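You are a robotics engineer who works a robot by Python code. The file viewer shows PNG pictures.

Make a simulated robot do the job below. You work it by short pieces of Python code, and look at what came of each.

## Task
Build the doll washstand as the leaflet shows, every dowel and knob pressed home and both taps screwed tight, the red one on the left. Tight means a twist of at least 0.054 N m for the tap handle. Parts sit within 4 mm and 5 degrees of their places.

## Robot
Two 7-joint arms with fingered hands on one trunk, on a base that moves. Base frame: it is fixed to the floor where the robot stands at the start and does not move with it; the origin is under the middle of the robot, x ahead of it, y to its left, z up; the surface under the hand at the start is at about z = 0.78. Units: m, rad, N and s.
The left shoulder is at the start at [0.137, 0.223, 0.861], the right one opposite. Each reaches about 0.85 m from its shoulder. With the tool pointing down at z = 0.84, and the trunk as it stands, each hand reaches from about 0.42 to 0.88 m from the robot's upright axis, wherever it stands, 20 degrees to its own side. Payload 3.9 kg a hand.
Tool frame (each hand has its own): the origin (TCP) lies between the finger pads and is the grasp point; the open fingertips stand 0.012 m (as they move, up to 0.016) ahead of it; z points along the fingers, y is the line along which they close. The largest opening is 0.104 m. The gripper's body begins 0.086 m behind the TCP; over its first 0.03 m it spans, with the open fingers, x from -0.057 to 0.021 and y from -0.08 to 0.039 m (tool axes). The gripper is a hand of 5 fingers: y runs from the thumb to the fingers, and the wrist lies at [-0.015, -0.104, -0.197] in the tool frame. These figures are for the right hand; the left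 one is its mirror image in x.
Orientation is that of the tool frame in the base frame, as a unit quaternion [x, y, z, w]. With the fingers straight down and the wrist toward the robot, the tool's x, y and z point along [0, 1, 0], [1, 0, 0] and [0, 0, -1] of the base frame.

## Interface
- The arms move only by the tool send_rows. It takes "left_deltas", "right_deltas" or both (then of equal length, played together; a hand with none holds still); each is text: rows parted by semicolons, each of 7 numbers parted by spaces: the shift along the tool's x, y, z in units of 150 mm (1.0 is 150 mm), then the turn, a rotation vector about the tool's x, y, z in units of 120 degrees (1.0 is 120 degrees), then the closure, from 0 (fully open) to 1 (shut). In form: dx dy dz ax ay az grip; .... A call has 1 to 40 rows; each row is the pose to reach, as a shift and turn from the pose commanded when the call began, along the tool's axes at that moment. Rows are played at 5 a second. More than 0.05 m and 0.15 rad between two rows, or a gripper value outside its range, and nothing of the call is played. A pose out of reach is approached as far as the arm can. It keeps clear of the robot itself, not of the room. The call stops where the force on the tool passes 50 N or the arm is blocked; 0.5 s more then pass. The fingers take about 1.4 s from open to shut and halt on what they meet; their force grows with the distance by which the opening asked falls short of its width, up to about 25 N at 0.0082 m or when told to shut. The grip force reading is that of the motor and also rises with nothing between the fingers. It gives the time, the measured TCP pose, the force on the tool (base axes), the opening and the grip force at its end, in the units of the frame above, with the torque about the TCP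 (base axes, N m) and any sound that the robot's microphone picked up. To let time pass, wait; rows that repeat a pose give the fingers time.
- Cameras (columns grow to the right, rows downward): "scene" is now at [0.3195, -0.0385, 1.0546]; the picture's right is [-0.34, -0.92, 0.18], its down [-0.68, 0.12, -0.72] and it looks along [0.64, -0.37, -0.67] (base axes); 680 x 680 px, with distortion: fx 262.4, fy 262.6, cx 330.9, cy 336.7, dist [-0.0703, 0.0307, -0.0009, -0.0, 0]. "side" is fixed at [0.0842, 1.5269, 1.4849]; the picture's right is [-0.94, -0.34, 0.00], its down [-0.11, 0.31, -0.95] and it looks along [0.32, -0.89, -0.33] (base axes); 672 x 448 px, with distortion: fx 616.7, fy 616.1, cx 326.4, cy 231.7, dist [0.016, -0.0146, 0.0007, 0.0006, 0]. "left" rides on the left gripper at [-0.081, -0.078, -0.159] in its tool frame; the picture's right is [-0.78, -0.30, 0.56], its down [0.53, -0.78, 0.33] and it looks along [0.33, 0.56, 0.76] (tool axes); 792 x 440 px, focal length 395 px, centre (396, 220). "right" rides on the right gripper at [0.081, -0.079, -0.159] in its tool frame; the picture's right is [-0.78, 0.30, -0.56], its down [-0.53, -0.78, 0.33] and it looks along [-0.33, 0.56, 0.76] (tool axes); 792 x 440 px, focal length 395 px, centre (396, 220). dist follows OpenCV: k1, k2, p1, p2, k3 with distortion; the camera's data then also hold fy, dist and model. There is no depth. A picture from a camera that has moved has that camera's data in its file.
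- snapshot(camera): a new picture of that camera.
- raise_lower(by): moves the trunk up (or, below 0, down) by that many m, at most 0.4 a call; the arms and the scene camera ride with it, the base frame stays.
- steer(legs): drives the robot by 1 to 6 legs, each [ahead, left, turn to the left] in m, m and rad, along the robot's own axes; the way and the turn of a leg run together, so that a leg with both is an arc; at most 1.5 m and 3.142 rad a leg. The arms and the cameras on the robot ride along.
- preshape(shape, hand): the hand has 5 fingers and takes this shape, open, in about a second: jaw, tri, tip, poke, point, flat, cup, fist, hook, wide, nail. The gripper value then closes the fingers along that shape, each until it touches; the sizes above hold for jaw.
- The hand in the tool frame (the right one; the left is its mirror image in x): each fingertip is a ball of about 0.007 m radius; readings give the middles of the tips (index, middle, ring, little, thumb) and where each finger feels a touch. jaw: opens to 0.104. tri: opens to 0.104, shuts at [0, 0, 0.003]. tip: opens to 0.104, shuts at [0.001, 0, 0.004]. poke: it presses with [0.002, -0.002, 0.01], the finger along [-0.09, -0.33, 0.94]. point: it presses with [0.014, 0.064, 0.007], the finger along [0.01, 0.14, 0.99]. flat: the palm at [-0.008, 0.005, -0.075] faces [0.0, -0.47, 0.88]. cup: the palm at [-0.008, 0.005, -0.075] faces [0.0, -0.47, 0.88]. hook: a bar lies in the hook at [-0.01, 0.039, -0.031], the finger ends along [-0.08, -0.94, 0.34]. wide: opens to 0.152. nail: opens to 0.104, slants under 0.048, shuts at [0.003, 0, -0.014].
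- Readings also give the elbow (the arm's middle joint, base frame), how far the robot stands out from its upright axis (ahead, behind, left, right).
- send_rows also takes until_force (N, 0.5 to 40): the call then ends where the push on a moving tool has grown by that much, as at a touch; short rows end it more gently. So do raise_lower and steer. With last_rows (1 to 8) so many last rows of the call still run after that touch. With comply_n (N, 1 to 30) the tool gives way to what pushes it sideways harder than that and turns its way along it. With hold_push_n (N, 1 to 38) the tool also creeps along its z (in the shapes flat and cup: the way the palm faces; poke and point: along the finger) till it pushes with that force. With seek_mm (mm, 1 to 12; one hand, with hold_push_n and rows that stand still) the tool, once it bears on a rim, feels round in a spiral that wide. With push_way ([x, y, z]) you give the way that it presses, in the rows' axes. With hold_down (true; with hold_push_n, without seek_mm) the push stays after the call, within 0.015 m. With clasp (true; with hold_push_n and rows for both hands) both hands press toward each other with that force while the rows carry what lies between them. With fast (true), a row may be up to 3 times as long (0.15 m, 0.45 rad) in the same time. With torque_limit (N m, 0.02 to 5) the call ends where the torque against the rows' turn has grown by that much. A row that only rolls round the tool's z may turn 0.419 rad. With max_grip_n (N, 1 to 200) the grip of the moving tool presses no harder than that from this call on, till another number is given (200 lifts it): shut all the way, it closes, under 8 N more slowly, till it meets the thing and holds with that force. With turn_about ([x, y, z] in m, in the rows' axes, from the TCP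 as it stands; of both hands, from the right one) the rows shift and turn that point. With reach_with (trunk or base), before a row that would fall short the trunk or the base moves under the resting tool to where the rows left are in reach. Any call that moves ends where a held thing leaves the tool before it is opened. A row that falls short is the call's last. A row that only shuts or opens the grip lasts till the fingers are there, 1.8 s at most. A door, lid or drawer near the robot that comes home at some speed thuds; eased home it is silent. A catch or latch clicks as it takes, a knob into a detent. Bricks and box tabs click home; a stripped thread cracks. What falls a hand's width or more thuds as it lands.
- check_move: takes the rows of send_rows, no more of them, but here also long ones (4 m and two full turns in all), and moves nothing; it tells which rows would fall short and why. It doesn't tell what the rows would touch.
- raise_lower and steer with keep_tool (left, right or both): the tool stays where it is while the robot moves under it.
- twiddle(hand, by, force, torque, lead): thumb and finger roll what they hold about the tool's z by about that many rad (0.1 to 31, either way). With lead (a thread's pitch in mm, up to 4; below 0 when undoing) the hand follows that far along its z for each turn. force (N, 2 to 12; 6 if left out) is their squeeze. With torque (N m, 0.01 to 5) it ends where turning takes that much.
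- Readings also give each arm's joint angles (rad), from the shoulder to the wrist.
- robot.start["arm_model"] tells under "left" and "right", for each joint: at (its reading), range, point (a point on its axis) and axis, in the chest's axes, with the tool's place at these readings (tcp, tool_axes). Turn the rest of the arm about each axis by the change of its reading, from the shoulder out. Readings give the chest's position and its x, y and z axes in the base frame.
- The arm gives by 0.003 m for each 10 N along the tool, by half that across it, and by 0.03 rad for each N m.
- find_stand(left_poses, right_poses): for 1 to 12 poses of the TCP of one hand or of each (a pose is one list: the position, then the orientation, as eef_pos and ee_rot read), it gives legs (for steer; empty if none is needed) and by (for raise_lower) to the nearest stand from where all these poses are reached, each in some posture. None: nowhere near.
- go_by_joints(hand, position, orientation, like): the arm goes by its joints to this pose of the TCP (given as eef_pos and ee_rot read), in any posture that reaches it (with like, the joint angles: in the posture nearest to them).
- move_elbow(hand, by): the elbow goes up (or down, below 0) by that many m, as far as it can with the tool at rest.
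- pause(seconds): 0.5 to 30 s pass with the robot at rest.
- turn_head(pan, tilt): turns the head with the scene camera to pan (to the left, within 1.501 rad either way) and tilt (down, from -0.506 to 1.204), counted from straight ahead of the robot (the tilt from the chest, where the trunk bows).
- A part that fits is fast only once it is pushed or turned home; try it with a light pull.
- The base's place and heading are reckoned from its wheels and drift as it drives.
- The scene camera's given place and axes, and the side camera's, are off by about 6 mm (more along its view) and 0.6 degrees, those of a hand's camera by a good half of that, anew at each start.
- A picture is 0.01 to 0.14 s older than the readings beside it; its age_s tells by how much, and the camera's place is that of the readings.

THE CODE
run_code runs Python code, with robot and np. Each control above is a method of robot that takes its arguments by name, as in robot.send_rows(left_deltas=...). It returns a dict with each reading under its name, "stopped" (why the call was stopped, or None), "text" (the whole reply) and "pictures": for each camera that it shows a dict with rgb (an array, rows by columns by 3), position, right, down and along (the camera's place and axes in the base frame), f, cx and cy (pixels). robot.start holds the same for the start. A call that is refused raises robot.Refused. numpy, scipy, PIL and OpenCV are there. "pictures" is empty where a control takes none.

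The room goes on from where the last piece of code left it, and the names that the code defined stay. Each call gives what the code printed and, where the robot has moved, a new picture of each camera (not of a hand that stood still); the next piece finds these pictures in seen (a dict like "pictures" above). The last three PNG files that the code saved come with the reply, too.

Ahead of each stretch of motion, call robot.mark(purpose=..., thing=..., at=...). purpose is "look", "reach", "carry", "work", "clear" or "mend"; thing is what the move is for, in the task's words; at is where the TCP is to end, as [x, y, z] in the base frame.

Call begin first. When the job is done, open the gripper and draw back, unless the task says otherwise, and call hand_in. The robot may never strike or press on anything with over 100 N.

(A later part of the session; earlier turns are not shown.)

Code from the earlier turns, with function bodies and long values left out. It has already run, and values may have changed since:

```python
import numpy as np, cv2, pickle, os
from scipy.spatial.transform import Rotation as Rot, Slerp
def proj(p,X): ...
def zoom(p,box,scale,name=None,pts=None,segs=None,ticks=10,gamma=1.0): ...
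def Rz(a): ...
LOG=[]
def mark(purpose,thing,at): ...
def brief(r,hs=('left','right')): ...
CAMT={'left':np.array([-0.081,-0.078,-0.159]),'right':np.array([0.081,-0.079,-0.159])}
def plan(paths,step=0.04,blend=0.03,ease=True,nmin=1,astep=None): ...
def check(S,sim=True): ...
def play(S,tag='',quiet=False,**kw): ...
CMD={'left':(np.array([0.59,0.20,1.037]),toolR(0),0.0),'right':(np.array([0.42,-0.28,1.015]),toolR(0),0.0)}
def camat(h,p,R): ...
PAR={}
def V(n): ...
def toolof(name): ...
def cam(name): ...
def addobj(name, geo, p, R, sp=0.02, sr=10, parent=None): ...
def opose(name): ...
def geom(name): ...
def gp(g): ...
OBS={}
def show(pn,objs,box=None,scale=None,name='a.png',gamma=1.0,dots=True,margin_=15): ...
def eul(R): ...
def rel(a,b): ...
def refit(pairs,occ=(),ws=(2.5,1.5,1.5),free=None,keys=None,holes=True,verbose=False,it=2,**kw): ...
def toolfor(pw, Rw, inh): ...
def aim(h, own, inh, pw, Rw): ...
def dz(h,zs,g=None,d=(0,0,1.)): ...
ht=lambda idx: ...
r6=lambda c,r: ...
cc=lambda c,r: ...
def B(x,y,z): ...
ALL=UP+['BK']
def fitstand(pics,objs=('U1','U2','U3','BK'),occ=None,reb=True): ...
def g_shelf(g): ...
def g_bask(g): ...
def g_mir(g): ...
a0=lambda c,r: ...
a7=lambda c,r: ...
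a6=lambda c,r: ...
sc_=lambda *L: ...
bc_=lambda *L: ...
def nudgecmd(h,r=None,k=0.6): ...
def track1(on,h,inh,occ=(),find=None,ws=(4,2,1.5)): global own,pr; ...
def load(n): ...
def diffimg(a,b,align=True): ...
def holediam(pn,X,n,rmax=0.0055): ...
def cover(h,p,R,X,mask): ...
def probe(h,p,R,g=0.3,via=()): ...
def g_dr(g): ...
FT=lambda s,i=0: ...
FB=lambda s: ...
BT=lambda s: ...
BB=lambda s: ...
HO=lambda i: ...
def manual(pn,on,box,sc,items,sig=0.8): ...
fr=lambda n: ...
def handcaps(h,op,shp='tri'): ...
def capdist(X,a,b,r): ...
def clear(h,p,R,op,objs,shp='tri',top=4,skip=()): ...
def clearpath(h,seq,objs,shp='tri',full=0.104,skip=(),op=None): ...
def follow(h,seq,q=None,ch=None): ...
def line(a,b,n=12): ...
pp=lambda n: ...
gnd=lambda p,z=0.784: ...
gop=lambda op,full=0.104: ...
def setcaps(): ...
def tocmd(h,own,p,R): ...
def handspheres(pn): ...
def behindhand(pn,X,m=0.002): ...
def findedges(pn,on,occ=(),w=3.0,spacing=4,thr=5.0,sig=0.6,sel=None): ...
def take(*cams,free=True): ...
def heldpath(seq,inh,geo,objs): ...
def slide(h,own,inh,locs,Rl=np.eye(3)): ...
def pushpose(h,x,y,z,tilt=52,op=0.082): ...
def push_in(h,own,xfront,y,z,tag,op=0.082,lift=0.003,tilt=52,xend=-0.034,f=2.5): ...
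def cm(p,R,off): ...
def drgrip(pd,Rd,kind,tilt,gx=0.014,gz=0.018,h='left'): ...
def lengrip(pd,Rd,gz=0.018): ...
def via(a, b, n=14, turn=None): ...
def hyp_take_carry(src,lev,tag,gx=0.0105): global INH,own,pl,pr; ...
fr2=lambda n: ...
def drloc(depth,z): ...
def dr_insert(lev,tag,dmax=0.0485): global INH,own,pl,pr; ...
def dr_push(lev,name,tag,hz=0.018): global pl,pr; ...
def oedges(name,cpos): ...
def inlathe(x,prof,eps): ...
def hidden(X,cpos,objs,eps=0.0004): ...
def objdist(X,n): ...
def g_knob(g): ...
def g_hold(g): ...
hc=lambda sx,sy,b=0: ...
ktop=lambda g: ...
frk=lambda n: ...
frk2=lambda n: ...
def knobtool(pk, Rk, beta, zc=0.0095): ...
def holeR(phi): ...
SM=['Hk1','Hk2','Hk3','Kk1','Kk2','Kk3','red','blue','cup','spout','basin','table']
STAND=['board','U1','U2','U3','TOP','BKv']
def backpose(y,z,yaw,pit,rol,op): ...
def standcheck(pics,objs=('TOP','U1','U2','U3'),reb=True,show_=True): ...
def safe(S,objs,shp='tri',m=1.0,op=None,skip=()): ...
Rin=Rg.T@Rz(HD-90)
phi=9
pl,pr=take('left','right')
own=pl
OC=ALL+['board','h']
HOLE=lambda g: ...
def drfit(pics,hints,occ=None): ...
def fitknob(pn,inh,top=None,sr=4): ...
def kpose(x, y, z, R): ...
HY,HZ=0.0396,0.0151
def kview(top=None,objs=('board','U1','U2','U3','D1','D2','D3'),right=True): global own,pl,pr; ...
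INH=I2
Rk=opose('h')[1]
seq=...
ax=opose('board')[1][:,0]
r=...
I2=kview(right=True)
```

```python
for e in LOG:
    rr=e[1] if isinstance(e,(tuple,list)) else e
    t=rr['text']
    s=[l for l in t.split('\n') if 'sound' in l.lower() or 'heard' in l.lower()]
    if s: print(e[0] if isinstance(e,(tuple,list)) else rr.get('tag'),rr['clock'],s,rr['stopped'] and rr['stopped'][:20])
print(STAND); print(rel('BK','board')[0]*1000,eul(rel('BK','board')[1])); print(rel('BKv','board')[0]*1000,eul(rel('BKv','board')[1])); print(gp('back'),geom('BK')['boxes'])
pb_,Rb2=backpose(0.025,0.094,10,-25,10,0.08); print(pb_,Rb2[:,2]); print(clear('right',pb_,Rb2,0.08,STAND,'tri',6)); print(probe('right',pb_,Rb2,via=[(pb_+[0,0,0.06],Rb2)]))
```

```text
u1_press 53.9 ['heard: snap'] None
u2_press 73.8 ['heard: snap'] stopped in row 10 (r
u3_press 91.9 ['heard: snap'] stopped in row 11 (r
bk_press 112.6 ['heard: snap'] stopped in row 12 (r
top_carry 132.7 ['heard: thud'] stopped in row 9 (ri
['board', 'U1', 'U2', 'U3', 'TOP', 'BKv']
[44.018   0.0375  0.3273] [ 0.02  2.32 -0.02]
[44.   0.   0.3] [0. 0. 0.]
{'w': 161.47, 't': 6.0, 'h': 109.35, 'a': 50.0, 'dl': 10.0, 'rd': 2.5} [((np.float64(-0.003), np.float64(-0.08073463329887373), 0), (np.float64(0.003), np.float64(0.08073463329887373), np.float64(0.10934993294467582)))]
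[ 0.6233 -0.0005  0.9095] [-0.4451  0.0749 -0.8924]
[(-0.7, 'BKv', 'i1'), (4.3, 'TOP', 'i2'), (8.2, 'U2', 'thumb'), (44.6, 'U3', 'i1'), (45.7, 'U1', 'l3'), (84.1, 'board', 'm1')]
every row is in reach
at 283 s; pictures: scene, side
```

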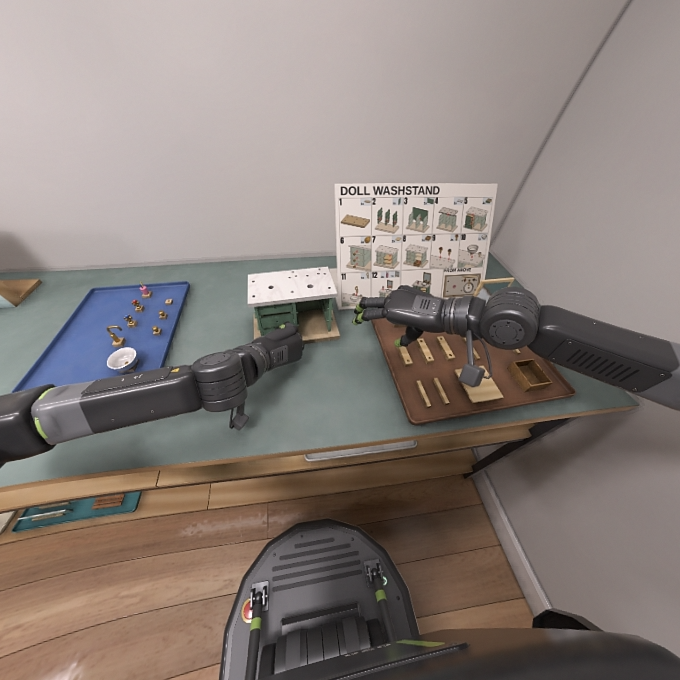

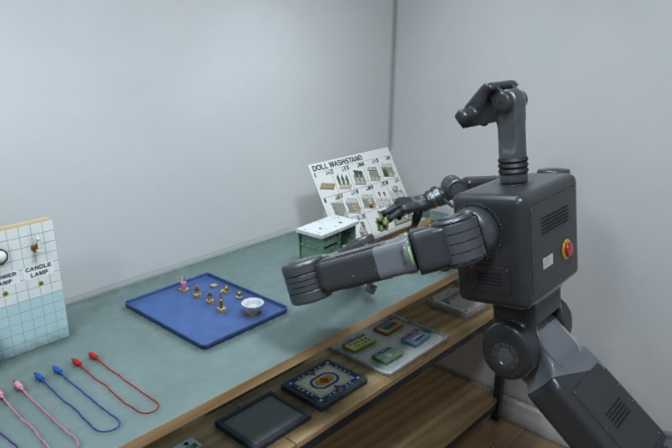

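```python
sh=np.array([0.002,0.0017,0]); PAR['obj:board']['v'][:3]+=sh; PAR['obj:board']['m'][:3]+=sh
pv=V('pic:R144').copy()
PAR['pic:'+pr]['v'][:]=pv
for p_ in (pl,pr): PAR['pic:'+p_]['v'][:3]+=sh; PAR['pic:'+p_]['m'][:3]=0
print(V('pic:'+pl),V('pic:'+pr))
OPB=0.08; pb_,Rb2=backpose(0.025,0.094,10,-25,10,OPB); ax=opose('board')[1][:,0]
nudgecmd('right',k=0.6); a=CMD['right']; g=gop(OPB)
def mixR(A,B_,t): return Rot.from_matrix([A,B_]).mean([1-t,t]).as_matrix()
wps=[(a[0]+[0.02,0.02,0.07],mixR(a[1],Rb2,0.35),g),(pb_+[-0.03,-0.04,0.075],mixR(a[1],Rb2,0.9),g),(pb_+ax*0.016+[0,0,0.05],Rb2,g),(pb_+ax*0.014,Rb2,g)]
S=plan({'right':wps},step=0.03,blend=0.02)
print(safe(S,ALL+['board'],'tri',m=4))
for i in (0,5,10,14,-1): print(S['right'][i][0],(S['right'][i][0]+S['right'][i][1]@CAMT['right']))
```

```text
[ 0.0002 -0.0003 -0.0009 -0.0024 -0.0029 -0.004 ] [ 0.     -0.0001  0.001   0.0003  0.0049 -0.0016]
right clear [(5.2, 'TOP', 'thumb', 55), (7.8, 'TOP', 'thumb', 54), (8.1, 'TOP', 'i1', 50)]
right 19 rows; sim err 0.0001 margin 0.35 elbow zmin 1.02 q end [ 1.78 -0.02 -1.38  0.58  1.5  -1.47  0.46] elb [ 0.38 -0.2   1.08]
every row is in reach
True
[ 0.4929 -0.1728  0.8852] [ 0.3288 -0.2283  0.9749]
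[ 0.517  -0.1465  0.9511] [ 0.384  -0.1539  1.0938]
[ 0.5671 -0.0775  0.9725] [ 0.4951 -0.0452  1.151 ]
[ 0.6202 -0.0166  0.971 ] [0.6006 0.0325 1.1588]
[0.6393 0.002  0.9095] [0.628  0.0528 1.0976]
at 283 s; pictures: scene, side
```

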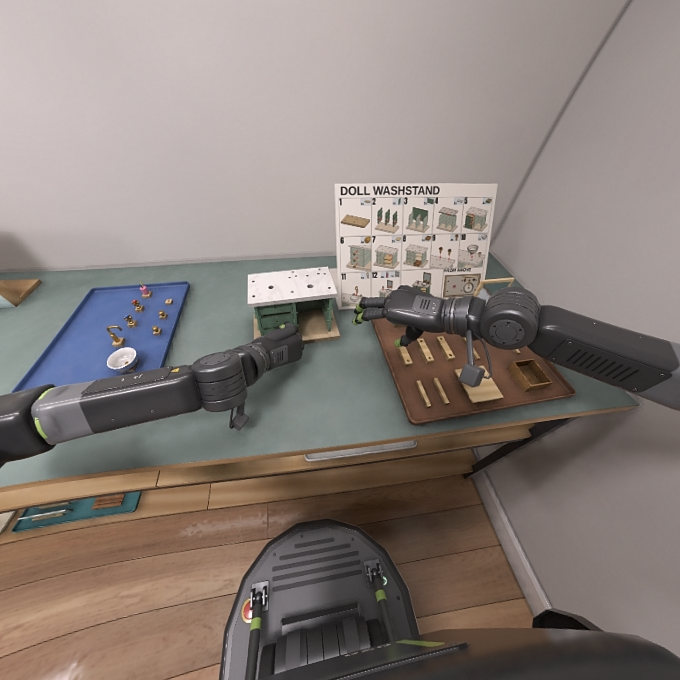

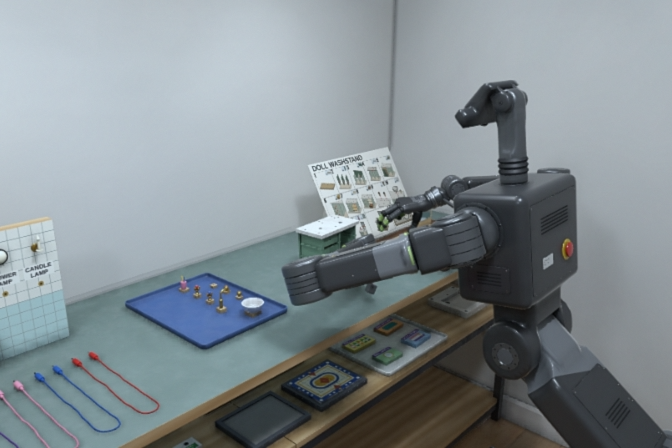

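```python
wps[-1]=(pb_+ax*0.015+[0,0,0.010],Rb2,g); S=plan({'right':wps},step=0.03,blend=0.02)
if safe(S,ALL+['board'],'tri',m=4):
    mark('reach','back panel',pb_); r=play(S,'back hover'); brief(r,['left'])
pr=take('right'); refit([(pr,o) for o in ['TOP','board']],occ=OC,ws=(5,3,2,1.5),free=['pic:'+pr],verbose=True); print(V('pic:'+pr))
show(pr,ALL+['board'],name='a.png',gamma=0.9); print(clear('right',*toolof(pr),OPB,ALL,'tri',4))
```

```text
right clear [(8.5, 'TOP', 'i1', 52), (8.5, 'TOP', 'i1', 53), (8.6, 'TOP', 'i1', 51)]
right 19 rows; sim err 0.0001 margin 0.34 elbow zmin 1.02 q end [ 1.8  -0.03 -1.38  0.55  1.51 -1.49  0.44] elb [ 0.38 -0.2   1.09]
every row is in reach
t=287.7 stopped=None
  right [ 0.6417 -0.0003  0.9203] yaw 12.83 z [-0.4468  0.0767 -0.8913] F [-0.3  0.3 -0.1] M [-0.01 -0.01  0.03] open 0.0813 gf 0.1 
     q [1.791, -0.007, -1.34, 0.602, 1.47, -1.504, 0.469] elb [ 0.38  -0.203  1.087]
  | left_touch: [[0.0009, 0.0046, 0.0037], -, -, -, [0.0012, -0.0067, 0.0035]]
  | right joints allow a turn about the tool's z of: [0.524, -0.524]
  meas-cmd right [ 1.4 -2.3  0.8] [-0.04  0.14 -0.31]
t=287.7 stopped=None
  left [0.5573 0.0251 0.8126] yaw -87.11 z [ 0.8994  0.1115 -0.4226] F [-4.4 -0.1 -0.1] M [-0.   -0.02  0.01] open 0.0078 gf 13.6 
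     q [1.332, 0.63, -1.571, 2.009, 0.145, -0.852, -0.169] elb [0.31  0.396 0.956]
  | left_touch: [[0.0009, 0.0046, 0.0037], -, -, -, [0.0012, -0.0067, 0.0035]]
  | right joints allow a turn about the tool's z of: [0.524, -0.524]
('R150', 'TOP', 'e') 151 med 0.06 px, >1px: 0
('R150', 'TOP', 'h') 12 med 0.17 px, >1px: 2
[ 0.0026  0.0015  0.0006  0.0002  0.0007 -0.002 ]
a.png box (132, 147, 568, 440) scale 2.982
[(12.5, 'TOP', 'i1'), (13.5, 'BK', 'i1'), (19.9, 'D3', 'i1'), (21.5, 'U2', 'thumb')]
at 288 s; pictures: scene, right, side, a.png
```

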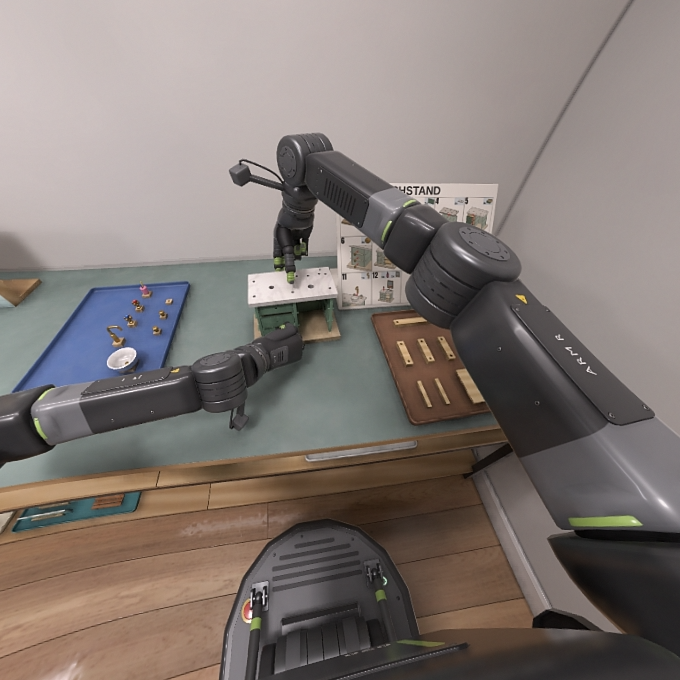

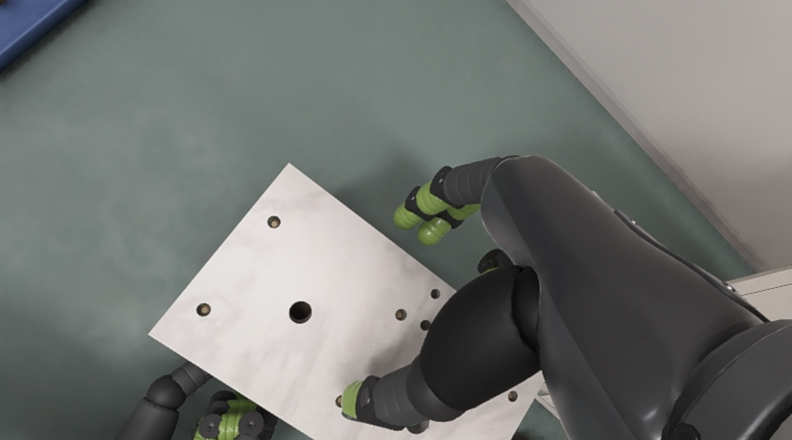

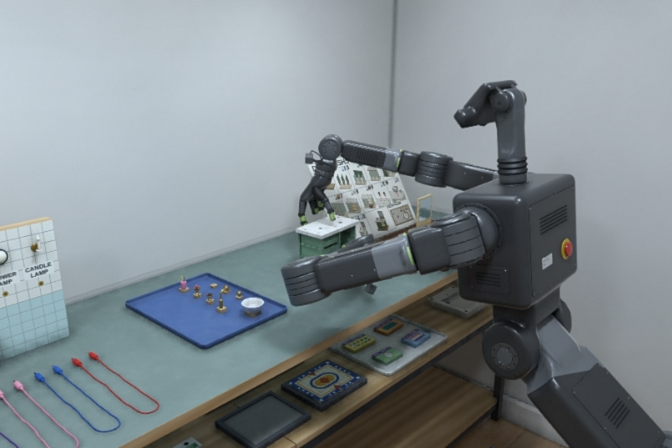

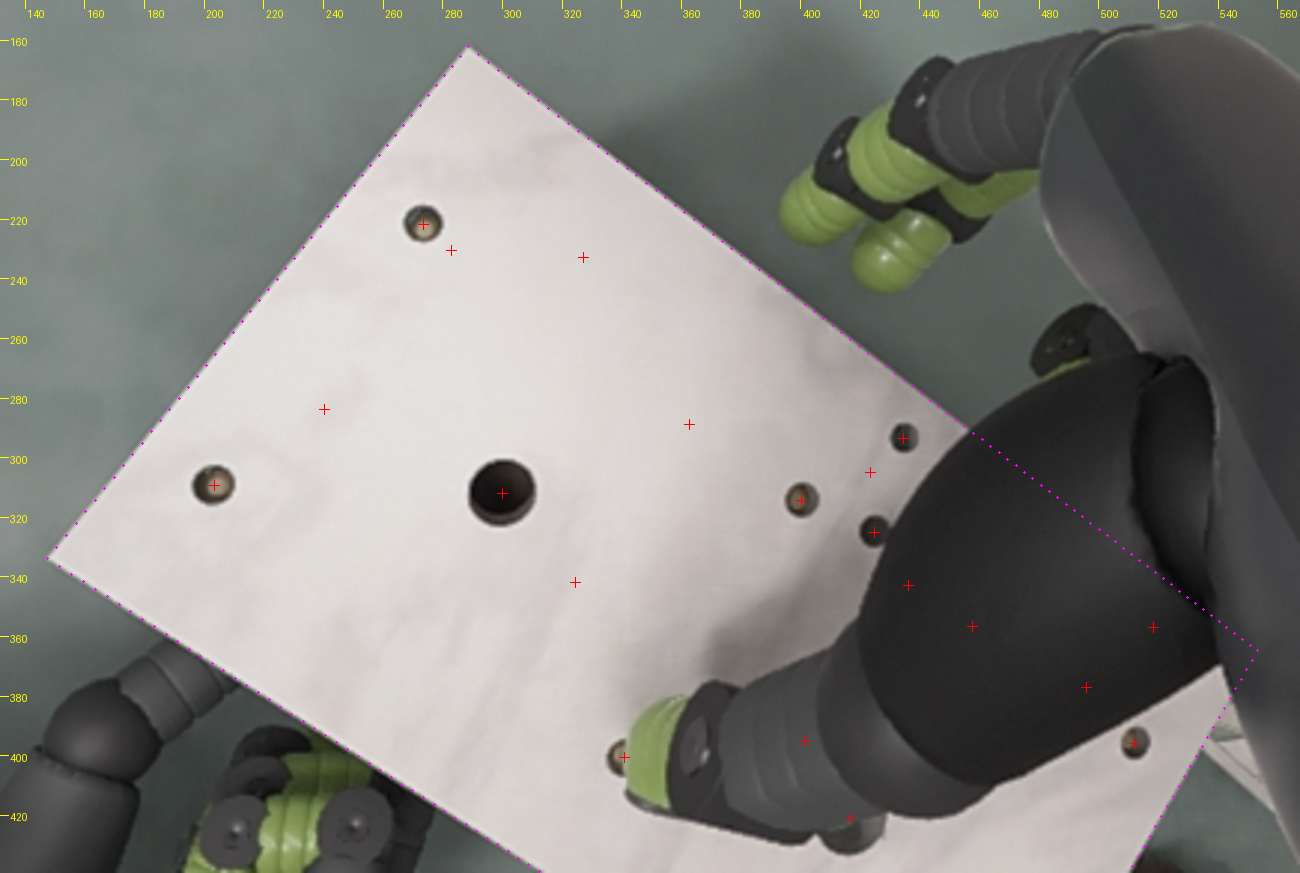

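```python
tp,tR=toolof(pr); print((pb_-tp)*1000, np.degrees(Rot.from_matrix(Rb2@tR.T).as_rotvec()))
def rc(p): return (*tocmd('right',pr,p,Rb2),g)
seq=[rc(pb_+ax*x+[0,0,z]) for x,z in ((0.016,0.006),(0.012,0.002),(0.008,0),(0.005,0),(0.003,0),(0.0015,0),(0,0),(-0.0012,0),(-0.0024,0),(-0.0036,0))]
S={'right':seq}
if check(S):
    mark('work','back panel',pb_); r=play(S,'back touch',until_force=4); brief(r,['left']); print(r['right_fingertips'])
pr2=take('right'); PAR['pic:'+pr2]['v'][:]=V('pic:'+pr); pr=pr2
refit([(pr,o) for o in ['TOP','board']],occ=OC,ws=(3,2,1.5),free=['pic:'+pr]); print(V('pic:'+pr))
tp,tR=toolof(pr); f=np.array(r['right_fingertips']); pbo,RBo=opose('board'); print(((f@tR.T+tp-pbo)@RBo*1000)[[0,1,4]])
I2=kview(right=False)
```

```text
[-18.4059  -0.9615 -11.0914] [ 0.0481 -0.1131  0.2987]
right 10 rows; sim err 0.0002 margin 0.40 elbow zmin 1.07 q end [ 1.75  0.09 -1.35  0.83  1.46 -1.49  0.59] elb [ 0.38 -0.23  1.07]
every row is in reach
t=290.4 stopped=stopped in row 10 (right hand): the force on the tool changed by as much as was asked; the commanded pose now lies on the row's line, as far along as the tool got
  right [0.6206 0.0003 0.9084] yaw 13.40 z [-0.4465  0.0718 -0.8919] F [ 4.3 -0.  -0.4] M [-0.01 -0.12 -0.04] open 0.0814 gf 0.1 
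     q [1.78, 0.099, -1.398, 0.84, 1.508, -1.482, 0.595] elb [ 0.383 -0.237  1.08 ]
  | left_touch: [[0.0008, 0.0052, 0.0027], -, -, -, [0.0013, -0.0073, 0.0031]]
  | right_touch: [[0.0089, 0.0436, 0.0059], [-0.0084, 0.042, 0.0066], -, -, -]
  | right joints allow a turn about the tool's z of: [0.698, -0.873]
  | stopped in row 10 (right hand): the force on the tool changed by as much as was asked; the commanded pose now lies on the row's line, as far along as the tool got
  meas-cmd right [0. 0. 0.] [0. 0. 0.]
t=290.4 stopped=stopped in row 10 (right hand): the force on the tool changed by as much as was asked; the commanded pose now lies on the row's line, as far along as the tool got
  left [0.5565 0.0255 0.8111] yaw -87.05 z [ 0.8992  0.1132 -0.4227] F [-2.1 -0.1 -0.4] M [0.01 0.   0.03] open 0.0078 gf 14.3 
     q [1.333, 0.63, -1.569, 2.019, 0.143, -0.864, -0.168] elb [0.31  0.4   0.955]
  | left_touch: [[0.0008, 0.0052, 0.0027], -, -, -, [0.0013, -0.0073, 0.0031]]
  | right_touch: [[0.0089, 0.0436, 0.0059], [-0.0084, 0.042, 0.0066], -, -, -]
  | right joints allow a turn about the tool's z of: [0.698, -0.873]
  | stopped in row 10 (right hand): the force on the tool changed by as much as was asked; the commanded pose now lies on the row's line, as far along as the tool got
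[[0.0094, 0.0486, 0.0038], [-0.0095, 0.0465, 0.0041], [-0.025, -0.0069, -0.0555], [-0.0359, -0.0081, -0.0622], [-0.0002, -0.0492, 0.003]]
[ 0.0033  0.001   0.0005  0.0004  0.0001 -0.0016]
[[ 53.5274  27.5055  93.1049]
 [ 53.447    8.6317  90.7636]
 [-32.3734   2.3563 133.6783]]
[ 0.0005  0.0002 -0.0017 -0.0018  0.0005 -0.0059]
('L152', 'h', 'e') 15 med 0.25 px, >1px: 0
h [570.1  27.5 807.1] rpy [-84.41  81.05  99.12] sd [0.4  0.44 0.37] [0.01 1.82 1.93]
peg tip [-34.53  39.15  13.72] axis [ 1.     0.008 -0.015]
[ 2.8807 -0.1677 12.1442] [-0.84 -1.63 -0.06]
a.png box (280, 220, 500, 440) scale 4.545
at 290 s; pictures: scene, right, side, a.png
```

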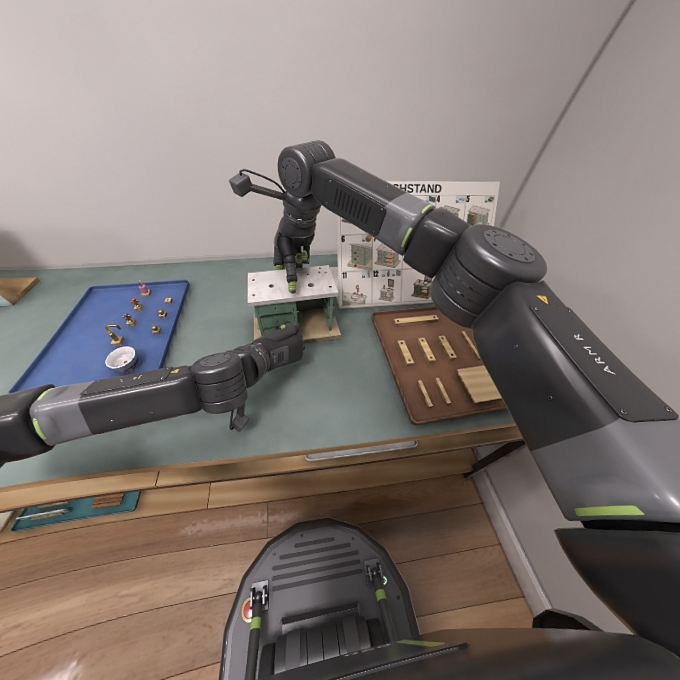

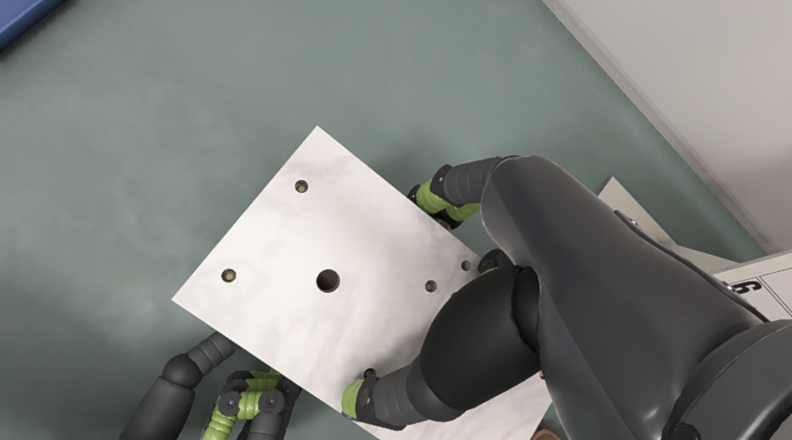

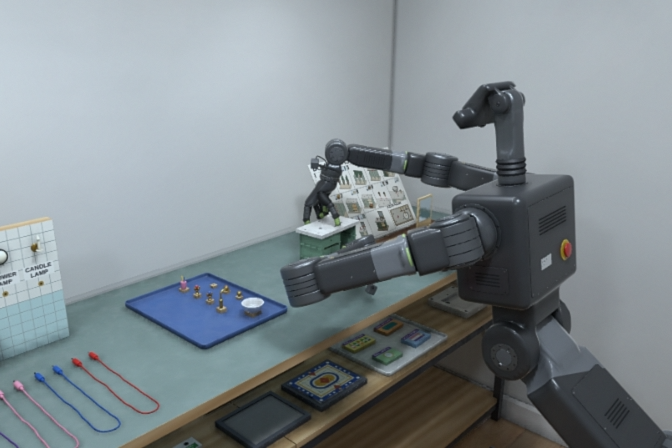

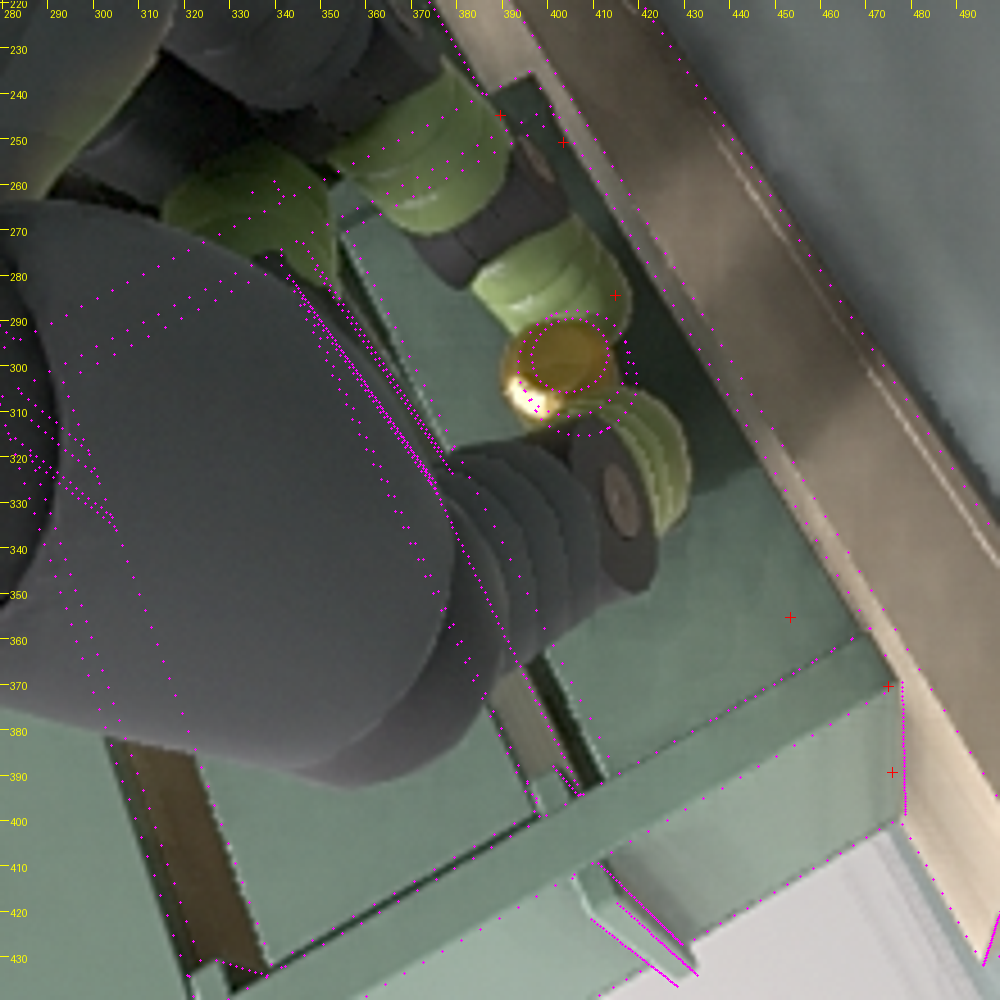

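```python
p,R,g_=CMD['left']
seq=[(p+ax*x+[0,0,min(0.0006,x*0.3)],R,1.0) for x in (0.001,0.0025,0.004,0.005,0.006,0.007,0.008,0.009,0.010,0.011,0.012)]
mark('work','knob',p+ax*0.002); r=play({'left':seq},'k1 press2',until_force=12,max_grip_n=16); brief(r,['right']); print(r['left_fingertips'])
I2=kview((401.3,299),right=False)
```

```text
t=292.6 stopped=stopped in row 8 (left hand): the force on the tool changed by as much as was asked; the commanded pose now lies on the row's line, as far along as the tool got
  left [0.5582 0.0255 0.8104] yaw -87.04 z [ 0.8963  0.1124 -0.4289] F [-4.6 -0.9 -0.4] M [-0.01 -0.01  0.08] open 0.0058 gf 16.2 
     q [1.335, 0.628, -1.566, 2.016, 0.157, -0.862, -0.171] elb [0.311 0.399 0.955]
  | left_touch: [[-0.0019, 0.0049, 0.0031], -, -, -, [0.0003, -0.0069, 0.0043]]
  | right_touch: [[0.0088, 0.0427, 0.0066], [-0.0075, 0.0393, 0.0071], -, -, -]
  | left joints allow a turn about the tool's z of: [2.967, -2.443]
  | stopped in row 8 (left hand): the force on the tool changed by as much as was asked; the commanded pose now lies on the row's line, as far along as the tool got
  meas-cmd left [0. 0. 0.] [0. 0. 0.]
t=292.6 stopped=stopped in row 8 (left hand): the force on the tool changed by as much as was asked; the commanded pose now lies on the row's line, as far along as the tool got
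  right [ 0.6227 -0.0007  0.9089] yaw 13.03 z [-0.4414  0.0747 -0.8942] F [ 5.3  0.6 -0.6] M [ 0.04 -0.13 -0.05] open 0.0814 gf 0.0 
     q [1.78, 0.099, -1.398, 0.836, 1.504, -1.477, 0.597] elb [ 0.383 -0.237  1.08 ]
  | left_touch: [[-0.0019, 0.0049, 0.0031], -, -, -, [0.0003, -0.0069, 0.0043]]
  | right_touch: [[0.0088, 0.0427, 0.0066], [-0.0075, 0.0393, 0.0071], -, -, -]
  | left joints allow a turn about the tool's z of: [2.967, -2.443]
  | stopped in row 8 (left hand): the force on the tool changed by as much as was asked; the commanded pose now lies on the row's line, as far along as the tool got
[[-0.0029, 0.0093, 0.0037], [0.0081, -0.0028, -0.0585], [0.0255, -0.0037, -0.065], [0.0372, -0.0056, -0.0706], [-0.001, -0.0101, 0.0017]]
[-0.0001  0.0003 -0.0009 -0.0029  0.0018 -0.0022]
('L153', 'h', 'p') 2 med 0.55 px, >1px: 0
('L153', 'h', 'e') 18 med 0.60 px, >1px: 2
h [570.5  27.  808.1] rpy [-69.83  80.68 113.52] sd [0.4  0.43 0.36] [0.01 1.68 1.81]
peg tip [-34.24  38.62  14.51] axis [ 0.998  0.008 -0.055]
[ 3.8116  0.0096 11.7224] [-0.3  -3.49 -0.17]
a.png box (280, 220, 500, 440) scale 4.545
at 293 s; pictures: scene, side, a.png
```

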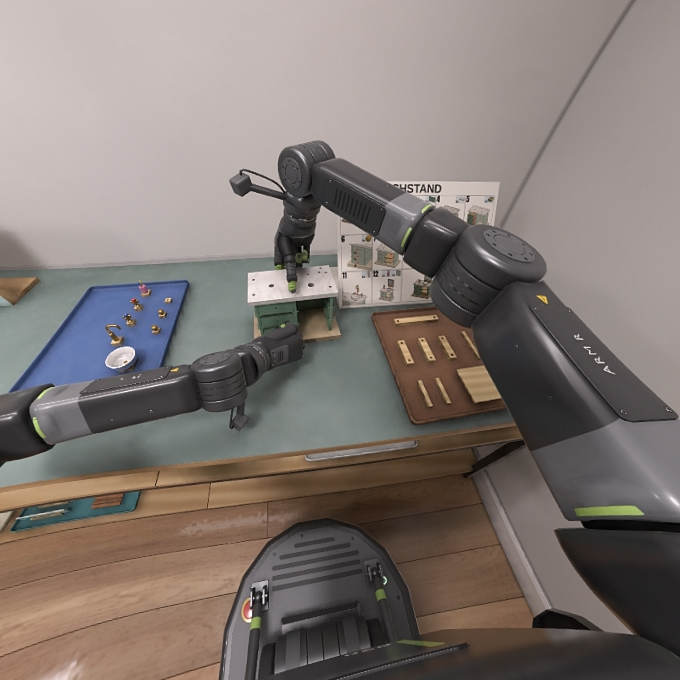

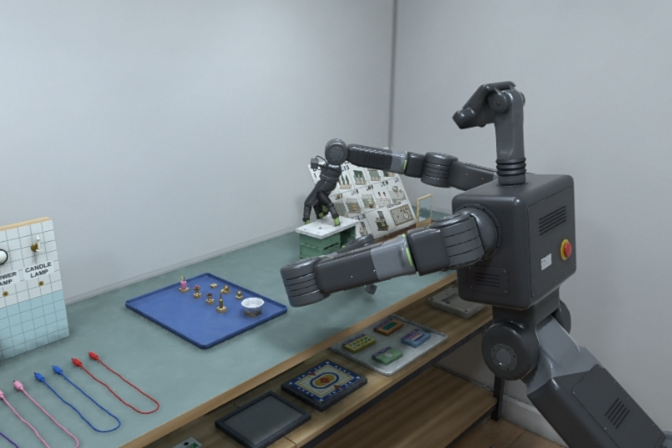

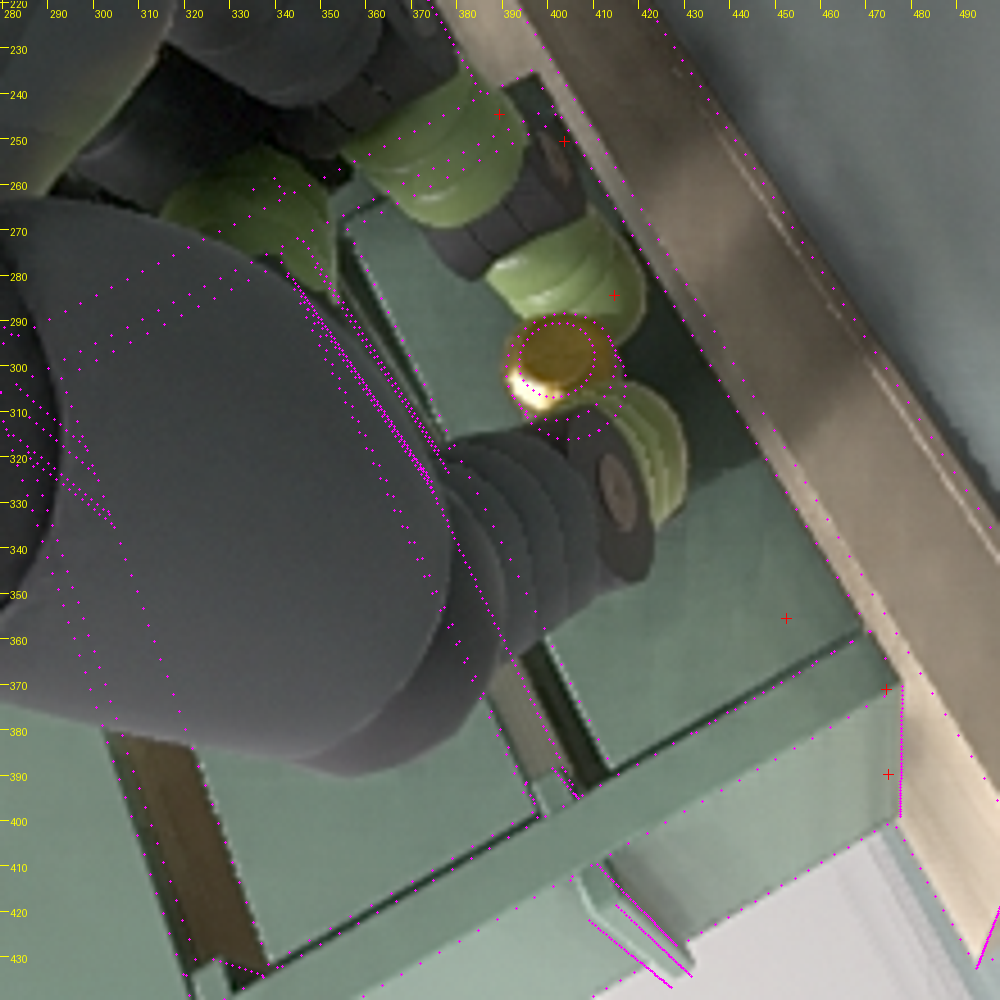

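```python
addobj('K1','knob',[-0.0385,0.0392,0.0151],opose('board')[1].T@holeR(0),[0.002,0.001,0.001],[0.01,2,2],parent='board')
addobj('D2','dr',[-0.0385,0.0388,0.0385],np.eye(3),0.001,0.5,parent='board'); addobj('D3','dr',[-0.0385,0.0391,0.0768],np.eye(3),0.001,0.5,parent='board')
pk2=opose('Hk2')[0]; inhk=lambda b:(lambda p,R:(R.T@(-p),R.T))(*knobtool(np.zeros(3),np.eye(3),b))
for lev,nm in ((0.0535,'mid'),(0.0918,'top')):
  for b in (10,15,20,26):
    for ph_ in (5,12,20):
        p_,R_=toolfor(B(-0.0385,0.039,lev),holeR(ph_),inhk(b)); print(nm,b,ph_,clear('left',p_,R_,0.009,ALL+['board','table','K1'],'tip',4), follow('left',line(CMD['left'],(p_,R_)))[:2])
for b,hd in ((15,-15),(20,20),(20,62),(26,62),(26,30),(15,62),(15,30)):
    p_,R_=knobtool(pk2,Rz(hd-90),b); print(b,hd,clear('left',p_,R_,0.024,[s for s in SM if s not in('Kk1','Kk2')],'tip',3),follow('left',line(CMD['left'],(p_,R_)))[:2])
```

```text
mid 10 5 [(-4.1, 'table', 'cam'), (1.6, 'D2', 'thumb'), (15.2, 'U2', 'i1'), (15.3, 'D3', 'thumb')] (np.float64(0.0001), 0.46)
mid 10 12 [(1.6, 'D2', 'thumb'), (6.8, 'table', 'cam'), (14.2, 'D3', 'thumb'), (14.7, 'D1', 'i1')] (np.float64(0.0001), 0.45)
mid 10 20 [(1.6, 'D2', 'thumb'), (13.1, 'D1', 'i1'), (13.1, 'D3', 'thumb'), (15.7, 'U2', 'i1')] (np.float64(0.0), 0.45)
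mid 15 5 [(1.5, 'D2', 'thumb'), (11.9, 'table', 'cam'), (15.1, 'U2', 'i1'), (15.2, 'D3', 'thumb')] (np.float64(0.0001), 0.45)
mid 15 12 [(1.5, 'D2', 'thumb'), (14.2, 'D3', 'thumb'), (14.7, 'D1', 'i1'), (15.3, 'U2', 'i1')] (np.float64(0.0), 0.45)
mid 15 20 [(1.5, 'D2', 'thumb'), (13.0, 'D3', 'thumb'), (13.1, 'D1', 'i1'), (15.7, 'U2', 'i1')] (np.float64(0.0), 0.46)
mid 20 5 [(1.4, 'D2', 'thumb'), (15.0, 'U2', 'i1'), (15.2, 'D3', 'thumb'), (16.2, 'D1', 'i1')] (np.float64(0.0), 0.45)
mid 20 12 [(1.4, 'D2', 'thumb'), (14.1, 'D3', 'thumb'), (14.7, 'D1', 'i1'), (15.1, 'U2', 'i1')] (np.float64(0.0), 0.46)
mid 20 20 [(1.4, 'D2', 'thumb'), (12.9, 'D3', 'thumb'), (13.1, 'D1', 'i1'), (15.6, 'U2', 'i1')] (np.float64(0.0), 0.47)
mid 26 5 [(1.3, 'D2', 'thumb'), (14.8, 'U2', 'i1'), (15.1, 'D3', 'thumb'), (16.2, 'D1', 'i1')] (np.float64(0.0), 0.47)
mid 26 12 [(1.3, 'D2', 'thumb'), (13.9, 'D3', 'thumb'), (14.8, 'D1', 'i1'), (14.9, 'U2', 'i1')] (np.float64(0.0), 0.48)
mid 26 20 [(1.3, 'D2', 'thumb'), (12.6, 'D3', 'thumb'), (13.2, 'D1', 'i1'), (15.3, 'U2', 'i1')] (np.float64(0.0001), 0.5)
top 10 5 [(1.6, 'D3', 'thumb'), (8.8, 'TOP', 'thumb'), (15.2, 'U2', 'i1'), (16.2, 'D2', 'i1')] (np.float64(0.0001), 0.4)
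top 10 12 [(1.6, 'D3', 'thumb'), (7.6, 'TOP', 'thumb'), (14.7, 'D2', 'i1'), (15.5, 'U2', 'i1')] (np.float64(0.0001), 0.4)
top 10 20 [(1.6, 'D3', 'thumb'), (6.1, 'TOP', 'thumb'), (13.1, 'D2', 'i1'), (15.9, 'U2', 'i1')] (np.float64(0.0), 0.4)
top 15 5 [(1.5, 'D3', 'thumb'), (8.6, 'TOP', 'thumb'), (15.2, 'U2', 'i1'), (16.2, 'D2', 'i1')] (np.float64(0.0), 0.4)
top 15 12 [(1.5, 'D3', 'thumb'), (7.2, 'TOP', 'thumb'), (14.8, 'D2', 'i1'), (15.4, 'U2', 'i1')] (np.float64(0.0), 0.41)
top 15 20 [(1.5, 'D3', 'thumb'), (5.8, 'TOP', 'thumb'), (13.2, 'D2', 'i1'), (15.9, 'U2', 'i1')] (np.float64(0.0001), 0.42)
top 20 5 [(1.4, 'D3', 'thumb'), (8.2, 'TOP', 'thumb'), (15.1, 'U2', 'i1'), (16.3, 'D2', 'i1')] (np.float64(0.0), 0.41)
top 20 12 [(1.4, 'D3', 'thumb'), (6.9, 'TOP', 'thumb'), (14.8, 'D2', 'i1'), (15.2, 'U2', 'i1')] (np.float64(0.0001), 0.42)
top 20 20 [(1.4, 'D3', 'thumb'), (5.5, 'TOP', 'thumb'), (13.2, 'D2', 'i1'), (15.7, 'U2', 'i1')] (np.float64(0.0001), 0.44)
top 26 5 [(1.3, 'D3', 'thumb'), (7.7, 'TOP', 'thumb'), (14.9, 'U2', 'i1'), (16.3, 'D2', 'i1')] (np.float64(0.0001), 0.43)
top 26 12 [(1.3, 'D3', 'thumb'), (6.3, 'TOP', 'thumb'), (14.8, 'D2', 'i1'), (15.0, 'U2', 'i1')] (np.float64(0.0001), 0.45)
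top 26 20 [(1.3, 'D3', 'thumb'), (4.9, 'TOP', 'thumb'), (13.2, 'D2', 'i1'), (15.4, 'U2', 'i1')] (np.float64(0.0002), 0.47)
15 -15 [(5.2, 'Hk2', 'thumb'), (7.8, 'table', 'thumb'), (13.9, 'red', 'l3')] (np.float64(0.0001), 0.53)
20 20 [(5.3, 'Hk2', 'thumb'), (7.7, 'table', 'thumb'), (8.3, 'blue', 'l2')] (np.float64(0.0), 0.52)
20 62 [(4.2, 'Hk2', 'thumb'), (7.7, 'table', 'thumb'), (15.3, 'spout', 'palm')] (np.float64(0.0), 0.47)
26 62 [(4.1, 'Hk2', 'thumb'), (6.3, 'spout', 'palm'), (7.6, 'table', 'thumb')] (np.float64(0.0), 0.51)
26 30 [(-1.1, 'blue', 'l3'), (4.4, 'Hk2', 'thumb'), (7.6, 'table', 'thumb')] (np.float64(0.0), 0.52)
15 62 [(4.3, 'Hk2', 'thumb'), (7.8, 'table', 'thumb'), (18.2, 'blue', 'r3')] (np.float64(0.0), 0.42)
15 30 [(4.6, 'Hk2', 'thumb'), (7.8, 'table', 'thumb'), (11.0, 'blue', 'l3')] (np.float64(0.0), 0.52)
at 293 s; pictures: none, as the robot has not moved
```

```python
def vis(h,p,R,X,op,shp):
    c=camat(h,p,R); uv=proj(c,X); P_,r_,nm=handcaps(h,op,shp); ok=~np.isin(nm,['cam','camarm','wrist']); Sx=P_[ok]@R.T+p; rr=r_[ok]
    D=X-c['position']; L=np.linalg.norm(D); D=D/L; t=np.clip((Sx-c['position'])@D,0,L); d=np.linalg.norm(Sx-c['position']-t[:,None]*D,axis=1)-rr*1.15
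    return np.round(uv),round(float(d.min()*1000),1),round(float(L),3),D
BETA,HD=20,62; pg,Rg=knobtool(pk2,Rz(HD-90),BETA); a=CMD['left']; g2=gop(0.028); XK=opose('K1')[0]-ax*0.004
wps=[(a[0]-ax*0.03+[0,0,0.008],a[1],g2),(np.array([0.53,0.10,0.86]),mixR(a[1],Rg,0.2),g2),(np.array([0.60,0.22,0.875]),mixR(a[1],Rg,0.65),g2),(pg+[-0.01,-0.02,0.055],Rg,g2),(pg+[0,0,0.028],Rg,g2)]
S=plan({'left':wps},step=0.035,blend=0.03)
for i,(p,R,_) in enumerate(S['left']):
    uv,d,L,D=vis('left',p,R,XK,0.028,'tip'); print(i,np.round(p,3),uv,d,L,round(np.degrees(np.arccos(D@ax)),1))
```

```text
0 [0.544 0.025 0.814] [419. 307.] 3.7 0.216 21.2
1 [0.529 0.035 0.824] [428. 291.] 11.2 0.234 22.4
2 [0.529 0.065 0.841] [430. 237.] 12.0 0.247 28.5
3 [0.53  0.094 0.857] [433. 189.] 27.9 0.26 33.8
4 [0.533 0.104 0.861] [438. 167.] 36.2 0.261 33.5
5 [0.536 0.11  0.861] [446. 152.] 42.3 0.256 31.9
6 [0.539 0.115 0.862] [455. 138.] 46.7 0.251 30.4
7 [0.542 0.12  0.863] [467. 124.] 51.6 0.246 29.1
8 [0.545 0.125 0.863] [482. 111.] 57.1 0.24 28.1
9 [0.548 0.13  0.864] [500.  99.] 62.0 0.234 27.5
10 [0.551 0.136 0.864] [522.  88.] 64.5 0.227 27.3
11 [0.554 0.141 0.865] [547.  80.] 65.8 0.221 27.7
12 [0.557 0.146 0.866] [576.  75.] 66.8 0.214 28.8
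13 [0.56  0.151 0.866] [610.  73.] 67.6 0.208 30.6
14 [0.563 0.156 0.867] [648.  76.] 68.2 0.202 33.2
15 [0.566 0.162 0.868] [691.  85.] 68.5 0.197 36.4
16 [0.569 0.167 0.868] [737. 102.] 68.6 0.193 40.3
17 [0.572 0.172 0.869] [788. 127.] 68.6 0.19 44.7
18 [0.575 0.177 0.87 ] [840. 163.] 68.6 0.188 49.6
19 [0.578 0.182 0.87 ] [893. 210.] 68.6 0.188 54.7
20 [0.581 0.187 0.871] [943. 269.] 68.6 0.19 60.0
21 [0.584 0.193 0.872] [986. 339.] 68.6 0.194 65.3
22 [0.587 0.198 0.872] [1019.  417.] 68.6 0.199 70.4
23 [0.59  0.203 0.873] [1037.  500.] 68.6 0.206 75.3
24 [0.593 0.208 0.874] [1038.  582.] 68.6 0.214 79.8
25 [0.596 0.213 0.874] [1021.  658.] 68.6 0.224 83.9
26 [0.6   0.219 0.875] [993. 728.] 68.3 0.236 87.7
27 [0.617 0.239 0.871] [1055.  925.] 68.1 0.25 94.1
28 [0.639 0.265 0.866] [1157. 1256.] 67.9 0.271 100.7
29 [0.662 0.291 0.861] [1228. 1662.] 67.4 0.297 106.1
30 [0.678 0.312 0.851] [1369. 2188.] 67.3 0.315 109.3
31 [0.684 0.323 0.838] [1813. 3141.] 67.7 0.315 110.7
32 [0.687 0.328 0.831] [2256. 4066.] 67.9 0.315 111.2
at 293 s; pictures: none, as the robot has not moved
```

```python
pv_=np.array([0.55,0.15,0.86]); Rv_=mixR(a[1],Rg,0.12); uv,d,L,D=vis('left',pv_,Rv_,XK,0.028,'tip'); print(uv,d,L,np.degrees(np.arccos(D@ax)))
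mark('clear','knob',pv_)
r=play({'left':[(a[0]-ax*0.0015,a[1],1.0)]},'k1 ease',quiet=True); p,R,_=CMD['left']
r=play({'left':[(p,R,g2)]},'k1 open',quiet=True); print(r['left_opening'])
S=plan({'left':[(p-ax*0.03+[0,0,0.008],R,g2),(np.array([0.53,0.08,0.845]),mixR(R,Rv_,0.4),g2),(pv_,Rv_,g2)]},step=0.03,blend=0.02)
if safe(S,ALL+['board','table','K1'],'tip',m=1): r=play(S,'k1 leave'); brief(r,['right'])
pl=own=take('left'); OC=ALL+['board','K1']
refit([(pl,o) for o in ['board','U1','U2','U3','TOP']],occ=OC,ws=(6,4,2,1.5),free=['pic:'+pl],verbose=True); print(V('pic:'+pl))
show(pl,OC,name='a.png',gamma=0.7); show(pl,['K1'],name='b.png',gamma=0.7,margin_=30)
```

```text
[395. 113.] 32.0 0.28 46.88231421867338
0.0343
left clear [(5.5, 'board', 'i1', 0), (7.6, 'board', 'i1', 1), (12.3, 'board', 'i1', 2)]
left 8 rows; sim err 0.0002 margin 0.32 elbow zmin 0.95 q end [ 1.45  1.03 -1.55  2.17  0.36 -0.65 -0.26] elb [0.23 0.49 1.01]
every row is in reach
t=295.5 stopped=stopped in row 2 (left hand): the held thing left the tool; the commanded pose is now the measured one
  left [0.5548 0.0257 0.813 ] yaw -87.09 z [ 0.8977  0.1108 -0.4264] F [-4.2  0.2  0.9] M [ 0.03  0.01 -0.03] open 0.0212 gf 5.0 
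     q [1.332, 0.632, -1.56, 2.028, 0.157, -0.869, -0.176] elb [0.31  0.398 0.954]
  | left_touch: [[-0.0005, 0.0046, 0.0036], -, -, -, [0.0005, -0.0055, 0.0038]]
  | right_touch: [[0.009, 0.0436, 0.006], -, -, -, -]
  | left joints allow a turn about the tool's z of: [2.967, -2.443]
  | heard: snap
  | stopped in row 2 (left hand): the held thing left the tool; the commanded pose is now the measured one
  meas-cmd left [0. 0. 0.] [0. 0. 0.]
t=295.5 stopped=stopped in row 2 (left hand): the held thing left the tool; the commanded pose is now the measured one
  right [ 0.6222 -0.0006  0.9087] yaw 13.03 z [-0.4447  0.0722 -0.8928] F [ 3.1  1.3 -1.7] M [ 0.03 -0.05 -0.03] open 0.081 gf 0.0 
     q [1.78, 0.096, -1.398, 0.827, 1.504, -1.48, 0.592] elb [ 0.38  -0.234  1.085]
  | left_touch: [[-0.0005, 0.0046, 0.0036], -, -, -, [0.0005, -0.0055, 0.0038]]
  | right_touch: [[0.009, 0.0436, 0.006], -, -, -, -]
  | left joints allow a turn about the tool's z of: [2.967, -2.443]
  | heard: snap
  | stopped in row 2 (left hand): the held thing left the tool; the commanded pose is now the measured one
('L154', 'board', 'e') 179 med 0.27 px, >1px: 35
('L154', 'U1', 'e') 34 med 0.21 px, >1px: 0
('L154', 'U2', 'e') 6 med 0.56 px, >1px: 1
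('L154', 'U3', 'e') 111 med 0.66 px, >1px: 6
('L154', 'TOP', 'e') 1 med 1.18 px, >1px: 1
[-0.001  -0.0005 -0.0003 -0.0007  0.0006  0.0002]
a.png box (165, 96, 550, 440) scale 2.907
b.png box (367, 261, 452, 348) scale 11.494
at 296 s; pictures: scene, left, side, a.png, b.png
```

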